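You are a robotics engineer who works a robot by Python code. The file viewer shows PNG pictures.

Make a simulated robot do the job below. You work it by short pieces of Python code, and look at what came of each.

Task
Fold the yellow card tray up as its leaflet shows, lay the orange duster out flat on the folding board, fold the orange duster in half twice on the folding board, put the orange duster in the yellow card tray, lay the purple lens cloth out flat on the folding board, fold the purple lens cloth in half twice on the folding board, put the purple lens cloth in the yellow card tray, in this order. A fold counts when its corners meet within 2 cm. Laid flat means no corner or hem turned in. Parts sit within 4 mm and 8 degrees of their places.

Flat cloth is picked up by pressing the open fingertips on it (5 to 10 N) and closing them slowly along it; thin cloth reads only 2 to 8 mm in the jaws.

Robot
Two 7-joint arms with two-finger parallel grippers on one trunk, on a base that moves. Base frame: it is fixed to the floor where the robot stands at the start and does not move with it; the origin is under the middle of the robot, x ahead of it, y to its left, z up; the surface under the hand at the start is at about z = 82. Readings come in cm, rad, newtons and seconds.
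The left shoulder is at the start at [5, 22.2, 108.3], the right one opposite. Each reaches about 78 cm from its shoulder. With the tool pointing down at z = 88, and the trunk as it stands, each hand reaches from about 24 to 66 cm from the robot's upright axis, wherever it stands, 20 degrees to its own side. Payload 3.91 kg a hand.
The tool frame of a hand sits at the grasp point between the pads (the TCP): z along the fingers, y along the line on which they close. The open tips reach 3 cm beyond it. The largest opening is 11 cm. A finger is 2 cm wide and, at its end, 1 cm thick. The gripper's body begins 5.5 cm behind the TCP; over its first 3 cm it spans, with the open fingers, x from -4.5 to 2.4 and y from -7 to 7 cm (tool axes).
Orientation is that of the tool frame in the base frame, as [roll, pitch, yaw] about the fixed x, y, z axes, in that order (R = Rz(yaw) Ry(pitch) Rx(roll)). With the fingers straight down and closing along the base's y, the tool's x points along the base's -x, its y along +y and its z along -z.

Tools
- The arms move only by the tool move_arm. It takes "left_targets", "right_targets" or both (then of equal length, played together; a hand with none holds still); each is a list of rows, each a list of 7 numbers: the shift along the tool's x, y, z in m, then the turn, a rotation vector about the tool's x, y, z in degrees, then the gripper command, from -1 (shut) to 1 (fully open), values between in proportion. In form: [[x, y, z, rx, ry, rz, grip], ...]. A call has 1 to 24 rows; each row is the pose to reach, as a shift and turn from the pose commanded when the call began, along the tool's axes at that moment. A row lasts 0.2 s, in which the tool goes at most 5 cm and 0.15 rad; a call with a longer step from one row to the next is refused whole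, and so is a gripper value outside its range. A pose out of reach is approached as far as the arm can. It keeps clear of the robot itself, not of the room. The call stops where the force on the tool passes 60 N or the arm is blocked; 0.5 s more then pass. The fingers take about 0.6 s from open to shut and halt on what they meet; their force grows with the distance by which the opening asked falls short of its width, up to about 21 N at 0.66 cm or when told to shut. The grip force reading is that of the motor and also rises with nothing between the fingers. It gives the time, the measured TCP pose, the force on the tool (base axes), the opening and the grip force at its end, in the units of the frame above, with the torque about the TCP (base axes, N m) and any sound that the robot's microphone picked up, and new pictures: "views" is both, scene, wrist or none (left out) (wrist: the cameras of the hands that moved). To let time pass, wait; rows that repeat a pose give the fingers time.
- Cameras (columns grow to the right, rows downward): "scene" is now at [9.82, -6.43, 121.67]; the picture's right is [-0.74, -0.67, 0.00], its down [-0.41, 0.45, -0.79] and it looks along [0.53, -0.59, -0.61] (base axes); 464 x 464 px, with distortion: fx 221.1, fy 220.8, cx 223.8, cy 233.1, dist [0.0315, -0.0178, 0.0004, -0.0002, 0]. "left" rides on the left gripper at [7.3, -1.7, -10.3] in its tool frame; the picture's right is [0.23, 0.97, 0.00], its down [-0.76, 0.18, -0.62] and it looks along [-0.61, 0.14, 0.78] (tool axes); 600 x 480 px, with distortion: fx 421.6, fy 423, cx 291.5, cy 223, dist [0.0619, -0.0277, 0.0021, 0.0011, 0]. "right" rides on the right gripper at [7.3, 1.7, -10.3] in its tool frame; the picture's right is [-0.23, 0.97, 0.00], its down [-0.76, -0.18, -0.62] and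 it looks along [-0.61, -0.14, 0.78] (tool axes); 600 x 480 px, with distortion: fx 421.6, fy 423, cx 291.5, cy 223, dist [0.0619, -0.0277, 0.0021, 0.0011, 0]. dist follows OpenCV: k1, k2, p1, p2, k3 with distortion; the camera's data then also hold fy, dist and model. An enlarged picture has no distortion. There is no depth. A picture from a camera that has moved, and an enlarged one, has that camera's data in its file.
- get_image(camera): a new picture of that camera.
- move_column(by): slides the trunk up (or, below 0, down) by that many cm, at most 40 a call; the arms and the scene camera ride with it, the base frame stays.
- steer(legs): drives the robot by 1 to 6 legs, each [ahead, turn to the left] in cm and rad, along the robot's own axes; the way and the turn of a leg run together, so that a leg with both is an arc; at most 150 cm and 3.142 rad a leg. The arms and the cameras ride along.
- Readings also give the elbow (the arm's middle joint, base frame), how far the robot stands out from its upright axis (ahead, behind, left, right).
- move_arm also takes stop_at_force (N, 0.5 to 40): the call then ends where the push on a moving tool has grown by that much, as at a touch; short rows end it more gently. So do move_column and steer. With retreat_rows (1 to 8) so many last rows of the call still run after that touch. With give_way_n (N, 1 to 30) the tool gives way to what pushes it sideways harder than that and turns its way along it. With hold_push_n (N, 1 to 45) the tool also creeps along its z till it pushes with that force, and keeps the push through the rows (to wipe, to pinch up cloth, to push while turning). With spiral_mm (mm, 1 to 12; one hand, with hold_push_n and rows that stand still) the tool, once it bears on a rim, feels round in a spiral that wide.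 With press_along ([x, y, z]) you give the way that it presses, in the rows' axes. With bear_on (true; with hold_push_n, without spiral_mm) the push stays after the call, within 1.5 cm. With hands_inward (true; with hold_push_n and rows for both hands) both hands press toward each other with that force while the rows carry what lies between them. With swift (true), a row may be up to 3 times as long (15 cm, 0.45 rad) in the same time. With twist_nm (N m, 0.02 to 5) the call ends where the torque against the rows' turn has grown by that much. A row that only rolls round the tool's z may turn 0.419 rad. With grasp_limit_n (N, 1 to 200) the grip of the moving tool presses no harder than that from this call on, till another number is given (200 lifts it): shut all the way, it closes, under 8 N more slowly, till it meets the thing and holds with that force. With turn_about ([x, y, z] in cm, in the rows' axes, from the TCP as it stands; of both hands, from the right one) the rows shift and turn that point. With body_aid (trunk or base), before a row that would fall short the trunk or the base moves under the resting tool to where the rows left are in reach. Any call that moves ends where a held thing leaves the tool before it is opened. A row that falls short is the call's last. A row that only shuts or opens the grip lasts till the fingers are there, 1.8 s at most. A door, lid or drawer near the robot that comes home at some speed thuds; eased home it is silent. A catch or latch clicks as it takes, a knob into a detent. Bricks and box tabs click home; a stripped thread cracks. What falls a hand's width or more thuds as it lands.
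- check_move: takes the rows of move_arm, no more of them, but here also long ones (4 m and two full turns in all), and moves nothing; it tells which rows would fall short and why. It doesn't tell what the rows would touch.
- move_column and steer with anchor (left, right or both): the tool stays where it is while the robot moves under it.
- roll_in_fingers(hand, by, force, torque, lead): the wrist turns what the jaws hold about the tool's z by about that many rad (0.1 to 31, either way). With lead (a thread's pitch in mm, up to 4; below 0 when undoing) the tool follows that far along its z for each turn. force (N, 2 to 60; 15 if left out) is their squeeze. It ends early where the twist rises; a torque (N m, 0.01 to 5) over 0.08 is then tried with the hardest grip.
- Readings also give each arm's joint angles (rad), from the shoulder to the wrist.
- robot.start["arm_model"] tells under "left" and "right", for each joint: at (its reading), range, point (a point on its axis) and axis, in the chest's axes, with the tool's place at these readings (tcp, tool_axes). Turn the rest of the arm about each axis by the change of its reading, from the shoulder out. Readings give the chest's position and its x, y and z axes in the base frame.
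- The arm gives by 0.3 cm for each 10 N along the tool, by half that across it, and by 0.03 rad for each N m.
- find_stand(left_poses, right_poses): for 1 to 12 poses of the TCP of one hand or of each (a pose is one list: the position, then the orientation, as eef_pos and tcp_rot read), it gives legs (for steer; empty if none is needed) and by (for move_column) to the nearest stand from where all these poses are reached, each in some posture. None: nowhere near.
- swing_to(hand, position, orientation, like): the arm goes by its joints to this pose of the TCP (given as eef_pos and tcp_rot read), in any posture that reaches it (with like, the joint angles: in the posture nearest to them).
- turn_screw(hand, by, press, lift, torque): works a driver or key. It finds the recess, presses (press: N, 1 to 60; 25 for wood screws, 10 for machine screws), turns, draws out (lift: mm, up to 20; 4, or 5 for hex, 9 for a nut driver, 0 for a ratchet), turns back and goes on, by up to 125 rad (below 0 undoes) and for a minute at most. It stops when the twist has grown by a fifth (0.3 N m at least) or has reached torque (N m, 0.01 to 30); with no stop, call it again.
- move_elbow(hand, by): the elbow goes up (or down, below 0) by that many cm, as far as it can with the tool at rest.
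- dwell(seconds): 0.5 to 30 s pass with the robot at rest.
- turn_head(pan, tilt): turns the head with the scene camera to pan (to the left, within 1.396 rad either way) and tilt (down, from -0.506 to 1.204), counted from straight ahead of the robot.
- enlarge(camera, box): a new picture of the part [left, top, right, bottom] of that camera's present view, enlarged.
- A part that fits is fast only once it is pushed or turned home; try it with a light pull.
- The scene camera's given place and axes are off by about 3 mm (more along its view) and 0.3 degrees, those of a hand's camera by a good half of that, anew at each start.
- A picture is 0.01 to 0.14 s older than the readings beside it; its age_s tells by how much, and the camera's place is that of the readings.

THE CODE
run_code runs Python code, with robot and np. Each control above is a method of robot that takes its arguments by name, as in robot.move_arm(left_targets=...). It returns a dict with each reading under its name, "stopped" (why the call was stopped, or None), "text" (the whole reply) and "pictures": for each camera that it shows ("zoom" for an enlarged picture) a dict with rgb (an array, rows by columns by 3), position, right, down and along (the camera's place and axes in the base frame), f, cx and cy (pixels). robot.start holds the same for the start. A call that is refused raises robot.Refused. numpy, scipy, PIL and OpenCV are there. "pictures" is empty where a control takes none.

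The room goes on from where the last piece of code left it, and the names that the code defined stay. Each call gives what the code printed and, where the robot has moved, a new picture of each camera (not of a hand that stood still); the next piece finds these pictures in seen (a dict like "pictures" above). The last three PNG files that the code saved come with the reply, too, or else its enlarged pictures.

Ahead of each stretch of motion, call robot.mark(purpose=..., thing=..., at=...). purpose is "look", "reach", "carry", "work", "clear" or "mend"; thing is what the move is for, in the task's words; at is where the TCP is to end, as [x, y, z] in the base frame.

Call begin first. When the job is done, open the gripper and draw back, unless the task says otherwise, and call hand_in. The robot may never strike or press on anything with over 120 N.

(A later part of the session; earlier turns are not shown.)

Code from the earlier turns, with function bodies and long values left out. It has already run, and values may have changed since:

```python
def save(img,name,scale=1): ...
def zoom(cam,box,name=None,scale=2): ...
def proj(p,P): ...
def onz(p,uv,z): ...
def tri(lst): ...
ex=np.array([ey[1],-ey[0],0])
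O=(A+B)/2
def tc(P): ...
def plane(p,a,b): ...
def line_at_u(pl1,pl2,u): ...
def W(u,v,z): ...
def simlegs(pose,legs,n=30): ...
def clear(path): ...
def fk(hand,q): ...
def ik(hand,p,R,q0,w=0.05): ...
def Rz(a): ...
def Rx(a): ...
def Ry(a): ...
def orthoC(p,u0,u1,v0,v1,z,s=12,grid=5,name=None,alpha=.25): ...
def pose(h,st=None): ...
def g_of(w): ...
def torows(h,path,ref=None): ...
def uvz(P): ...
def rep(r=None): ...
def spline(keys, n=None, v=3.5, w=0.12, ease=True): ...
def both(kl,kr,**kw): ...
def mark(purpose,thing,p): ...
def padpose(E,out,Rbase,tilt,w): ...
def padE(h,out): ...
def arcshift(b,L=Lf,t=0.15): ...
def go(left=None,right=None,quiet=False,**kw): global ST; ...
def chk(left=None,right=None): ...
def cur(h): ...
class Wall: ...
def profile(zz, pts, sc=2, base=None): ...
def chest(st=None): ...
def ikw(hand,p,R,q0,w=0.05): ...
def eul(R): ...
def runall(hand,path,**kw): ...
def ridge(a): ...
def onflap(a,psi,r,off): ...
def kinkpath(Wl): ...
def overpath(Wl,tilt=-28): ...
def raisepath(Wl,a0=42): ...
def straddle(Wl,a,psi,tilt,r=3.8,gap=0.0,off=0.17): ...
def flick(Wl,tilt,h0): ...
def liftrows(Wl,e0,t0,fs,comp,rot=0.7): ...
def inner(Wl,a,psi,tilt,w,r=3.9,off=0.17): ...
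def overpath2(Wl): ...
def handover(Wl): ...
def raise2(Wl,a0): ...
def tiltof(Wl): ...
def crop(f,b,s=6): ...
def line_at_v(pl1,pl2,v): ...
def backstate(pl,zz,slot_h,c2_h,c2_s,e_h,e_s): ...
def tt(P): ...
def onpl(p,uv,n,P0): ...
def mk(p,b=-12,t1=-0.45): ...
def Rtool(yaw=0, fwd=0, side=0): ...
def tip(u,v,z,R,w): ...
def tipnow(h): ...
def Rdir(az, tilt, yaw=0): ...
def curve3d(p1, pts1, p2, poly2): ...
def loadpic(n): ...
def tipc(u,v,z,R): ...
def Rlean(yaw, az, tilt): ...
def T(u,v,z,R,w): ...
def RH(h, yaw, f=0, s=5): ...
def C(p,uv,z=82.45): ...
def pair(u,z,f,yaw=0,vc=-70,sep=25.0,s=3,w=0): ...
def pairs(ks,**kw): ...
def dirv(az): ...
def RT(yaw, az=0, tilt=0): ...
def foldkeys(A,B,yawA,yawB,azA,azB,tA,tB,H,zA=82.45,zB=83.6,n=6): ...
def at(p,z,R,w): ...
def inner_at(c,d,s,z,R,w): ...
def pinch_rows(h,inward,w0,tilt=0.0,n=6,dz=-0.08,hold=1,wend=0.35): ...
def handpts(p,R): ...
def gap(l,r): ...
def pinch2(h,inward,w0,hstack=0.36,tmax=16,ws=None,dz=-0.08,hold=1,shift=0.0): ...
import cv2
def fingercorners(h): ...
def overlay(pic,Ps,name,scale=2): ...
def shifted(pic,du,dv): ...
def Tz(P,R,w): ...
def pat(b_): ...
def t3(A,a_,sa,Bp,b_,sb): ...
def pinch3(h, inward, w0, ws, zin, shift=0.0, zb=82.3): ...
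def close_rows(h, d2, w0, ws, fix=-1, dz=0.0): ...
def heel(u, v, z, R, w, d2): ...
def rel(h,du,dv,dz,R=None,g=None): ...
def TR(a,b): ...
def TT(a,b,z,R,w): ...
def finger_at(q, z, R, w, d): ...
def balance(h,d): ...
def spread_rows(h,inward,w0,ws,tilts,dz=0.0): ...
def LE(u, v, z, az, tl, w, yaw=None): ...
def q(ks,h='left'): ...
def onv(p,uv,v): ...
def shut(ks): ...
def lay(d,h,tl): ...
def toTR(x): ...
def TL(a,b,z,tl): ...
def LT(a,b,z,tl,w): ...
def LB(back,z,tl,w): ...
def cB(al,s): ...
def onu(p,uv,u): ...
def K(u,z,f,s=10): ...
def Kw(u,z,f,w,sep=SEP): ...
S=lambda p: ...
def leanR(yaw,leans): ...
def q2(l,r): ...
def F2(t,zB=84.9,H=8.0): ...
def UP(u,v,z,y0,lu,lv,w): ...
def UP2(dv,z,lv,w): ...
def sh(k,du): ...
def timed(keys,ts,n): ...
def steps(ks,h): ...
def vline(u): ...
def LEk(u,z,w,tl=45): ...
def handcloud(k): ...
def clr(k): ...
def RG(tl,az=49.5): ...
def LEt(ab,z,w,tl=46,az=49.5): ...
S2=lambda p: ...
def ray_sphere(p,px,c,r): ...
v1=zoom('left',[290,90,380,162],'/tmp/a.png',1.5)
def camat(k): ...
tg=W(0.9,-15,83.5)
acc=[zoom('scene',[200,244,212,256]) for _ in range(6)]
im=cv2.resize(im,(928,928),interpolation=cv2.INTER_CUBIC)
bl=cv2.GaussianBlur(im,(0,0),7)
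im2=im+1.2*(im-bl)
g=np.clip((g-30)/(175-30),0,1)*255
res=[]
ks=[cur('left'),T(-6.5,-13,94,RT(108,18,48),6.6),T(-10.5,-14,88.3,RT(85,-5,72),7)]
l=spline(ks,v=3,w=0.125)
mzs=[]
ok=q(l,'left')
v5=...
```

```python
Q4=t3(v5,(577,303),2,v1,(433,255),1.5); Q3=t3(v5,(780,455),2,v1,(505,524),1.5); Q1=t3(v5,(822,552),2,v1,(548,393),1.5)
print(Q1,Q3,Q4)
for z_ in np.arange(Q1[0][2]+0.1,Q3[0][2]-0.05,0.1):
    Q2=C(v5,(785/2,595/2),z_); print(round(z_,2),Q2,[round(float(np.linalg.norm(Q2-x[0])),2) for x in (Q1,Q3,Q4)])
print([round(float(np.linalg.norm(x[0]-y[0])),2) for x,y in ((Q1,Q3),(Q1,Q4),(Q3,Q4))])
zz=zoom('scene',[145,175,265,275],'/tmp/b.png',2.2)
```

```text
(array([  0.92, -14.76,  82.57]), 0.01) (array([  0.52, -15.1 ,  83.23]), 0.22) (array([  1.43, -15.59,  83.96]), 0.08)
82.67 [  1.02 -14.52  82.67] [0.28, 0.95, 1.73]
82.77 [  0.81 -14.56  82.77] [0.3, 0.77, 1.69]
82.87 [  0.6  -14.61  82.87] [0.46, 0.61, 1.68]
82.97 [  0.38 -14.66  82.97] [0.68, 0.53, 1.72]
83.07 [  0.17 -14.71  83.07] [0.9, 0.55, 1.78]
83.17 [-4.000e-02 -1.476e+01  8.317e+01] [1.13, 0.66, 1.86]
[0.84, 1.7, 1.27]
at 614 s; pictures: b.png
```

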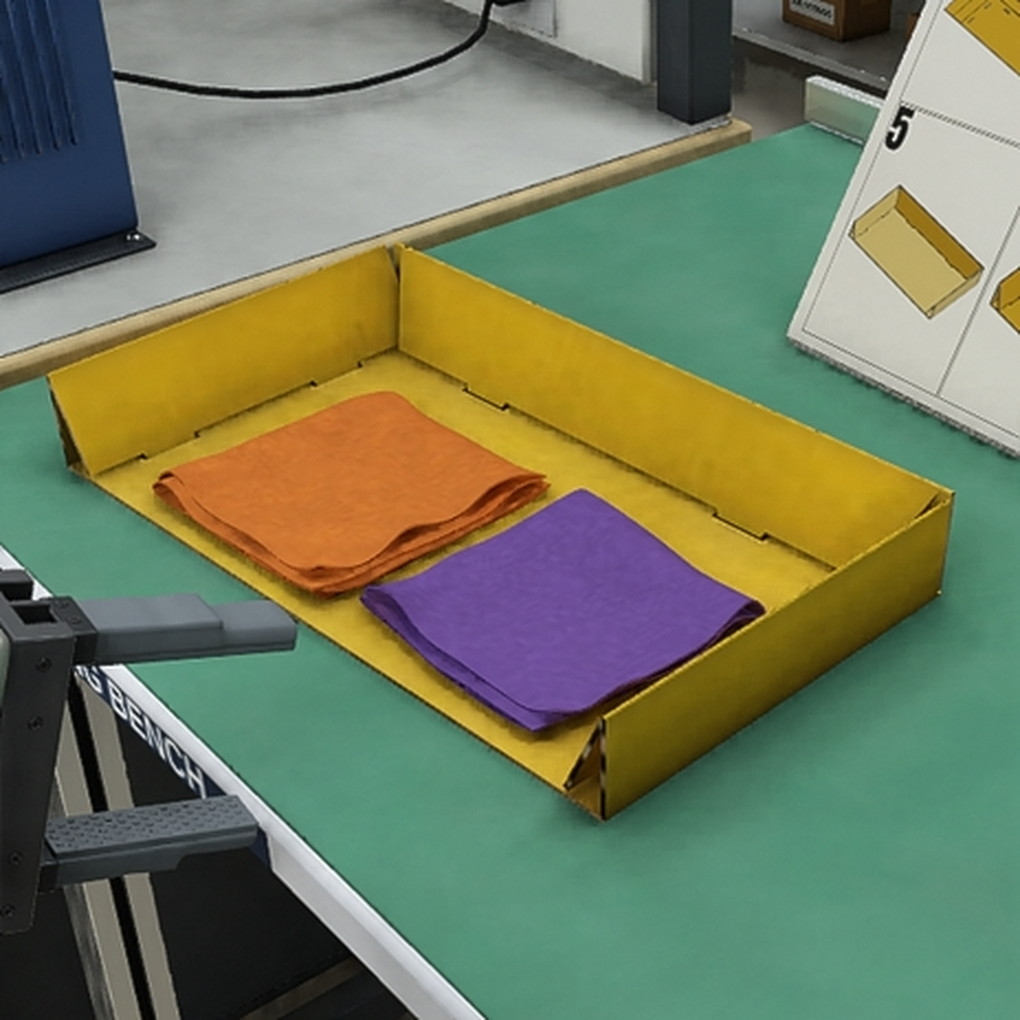

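```python
ks=[cur('left'),T(-12.5,-16,94,RT(88,-2,60),9),T(-13.5,-21,101,RT(90,0,45),11)]
l=spline(ks,v=3.2,w=0.125)
ok=q(l,'left'); print(len(l),ok,[clr(k) for k in l])
if ok=='OK':
    mark('clear','yellow card tray',l[-1][0])
    go(l,None)
    zz=zoom('scene',[140,170,270,280],'/tmp/b.png',2.2)
```

```text
8 OK [(11.95, 85.09), (12.95, 86.57), (14.17, 88.28), (15.49, 90.14), (16.81, 92.04), (18.0, 93.81), (19.05, 95.31), (19.82, 96.4)]
t 615.8 stopped None
  left uvz [-15.32 -20.95 103.24] rot [-34.8 -34.8  84.9] F [0.1 0.6 0.5] T [-0.   -0.03  0.03] open 11.0 gf 0.0
  right uvz [-12.36 -98.09 103.77] rot [-0.2 -0.2 -9.9] F [-0.1 -0.3 -0.7] T [ 0.01  0.02 -0.02] open 3.86 gf 0.2
   ["left joints allow a turn about the tool's z of: [1.222, -6.283]"]
at 616 s; pictures: scene, left, b.png
```

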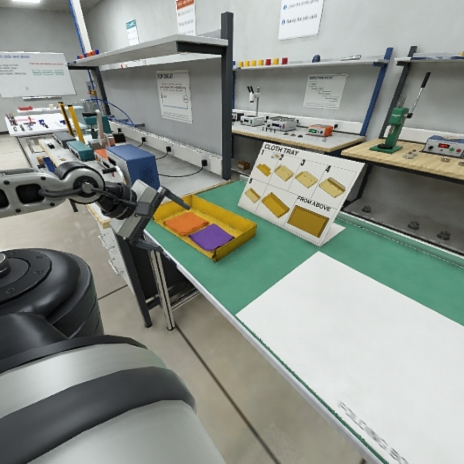

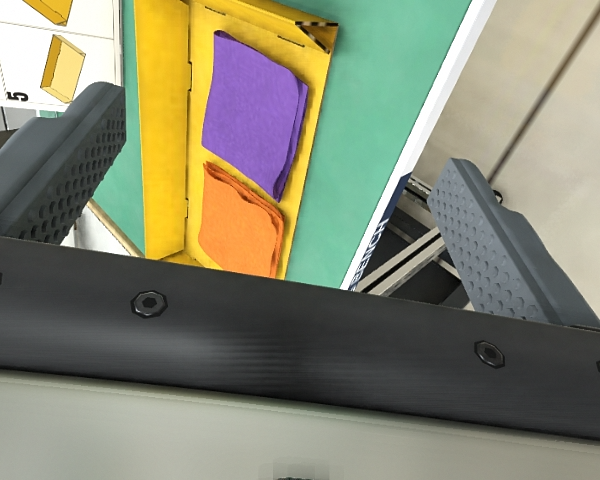

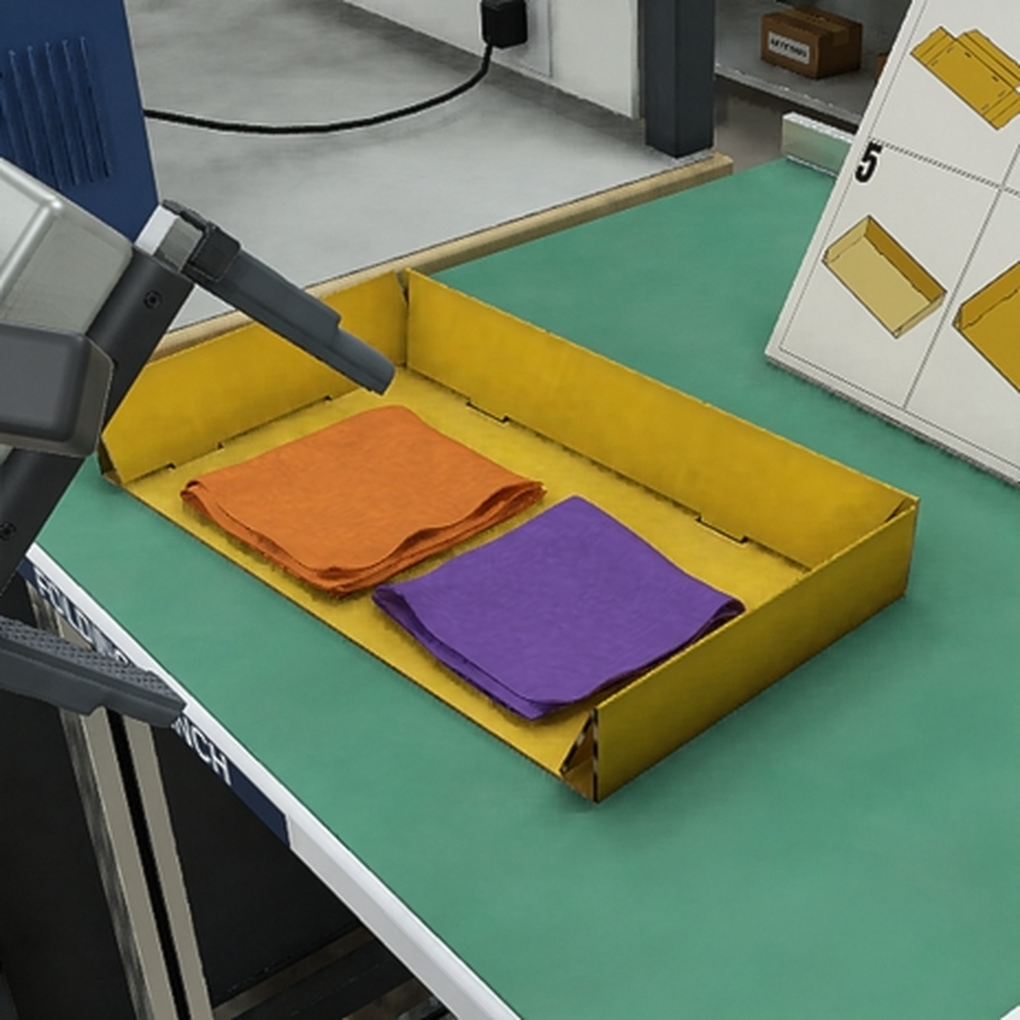

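Request:
hand_in()

```text
Handed in.
```

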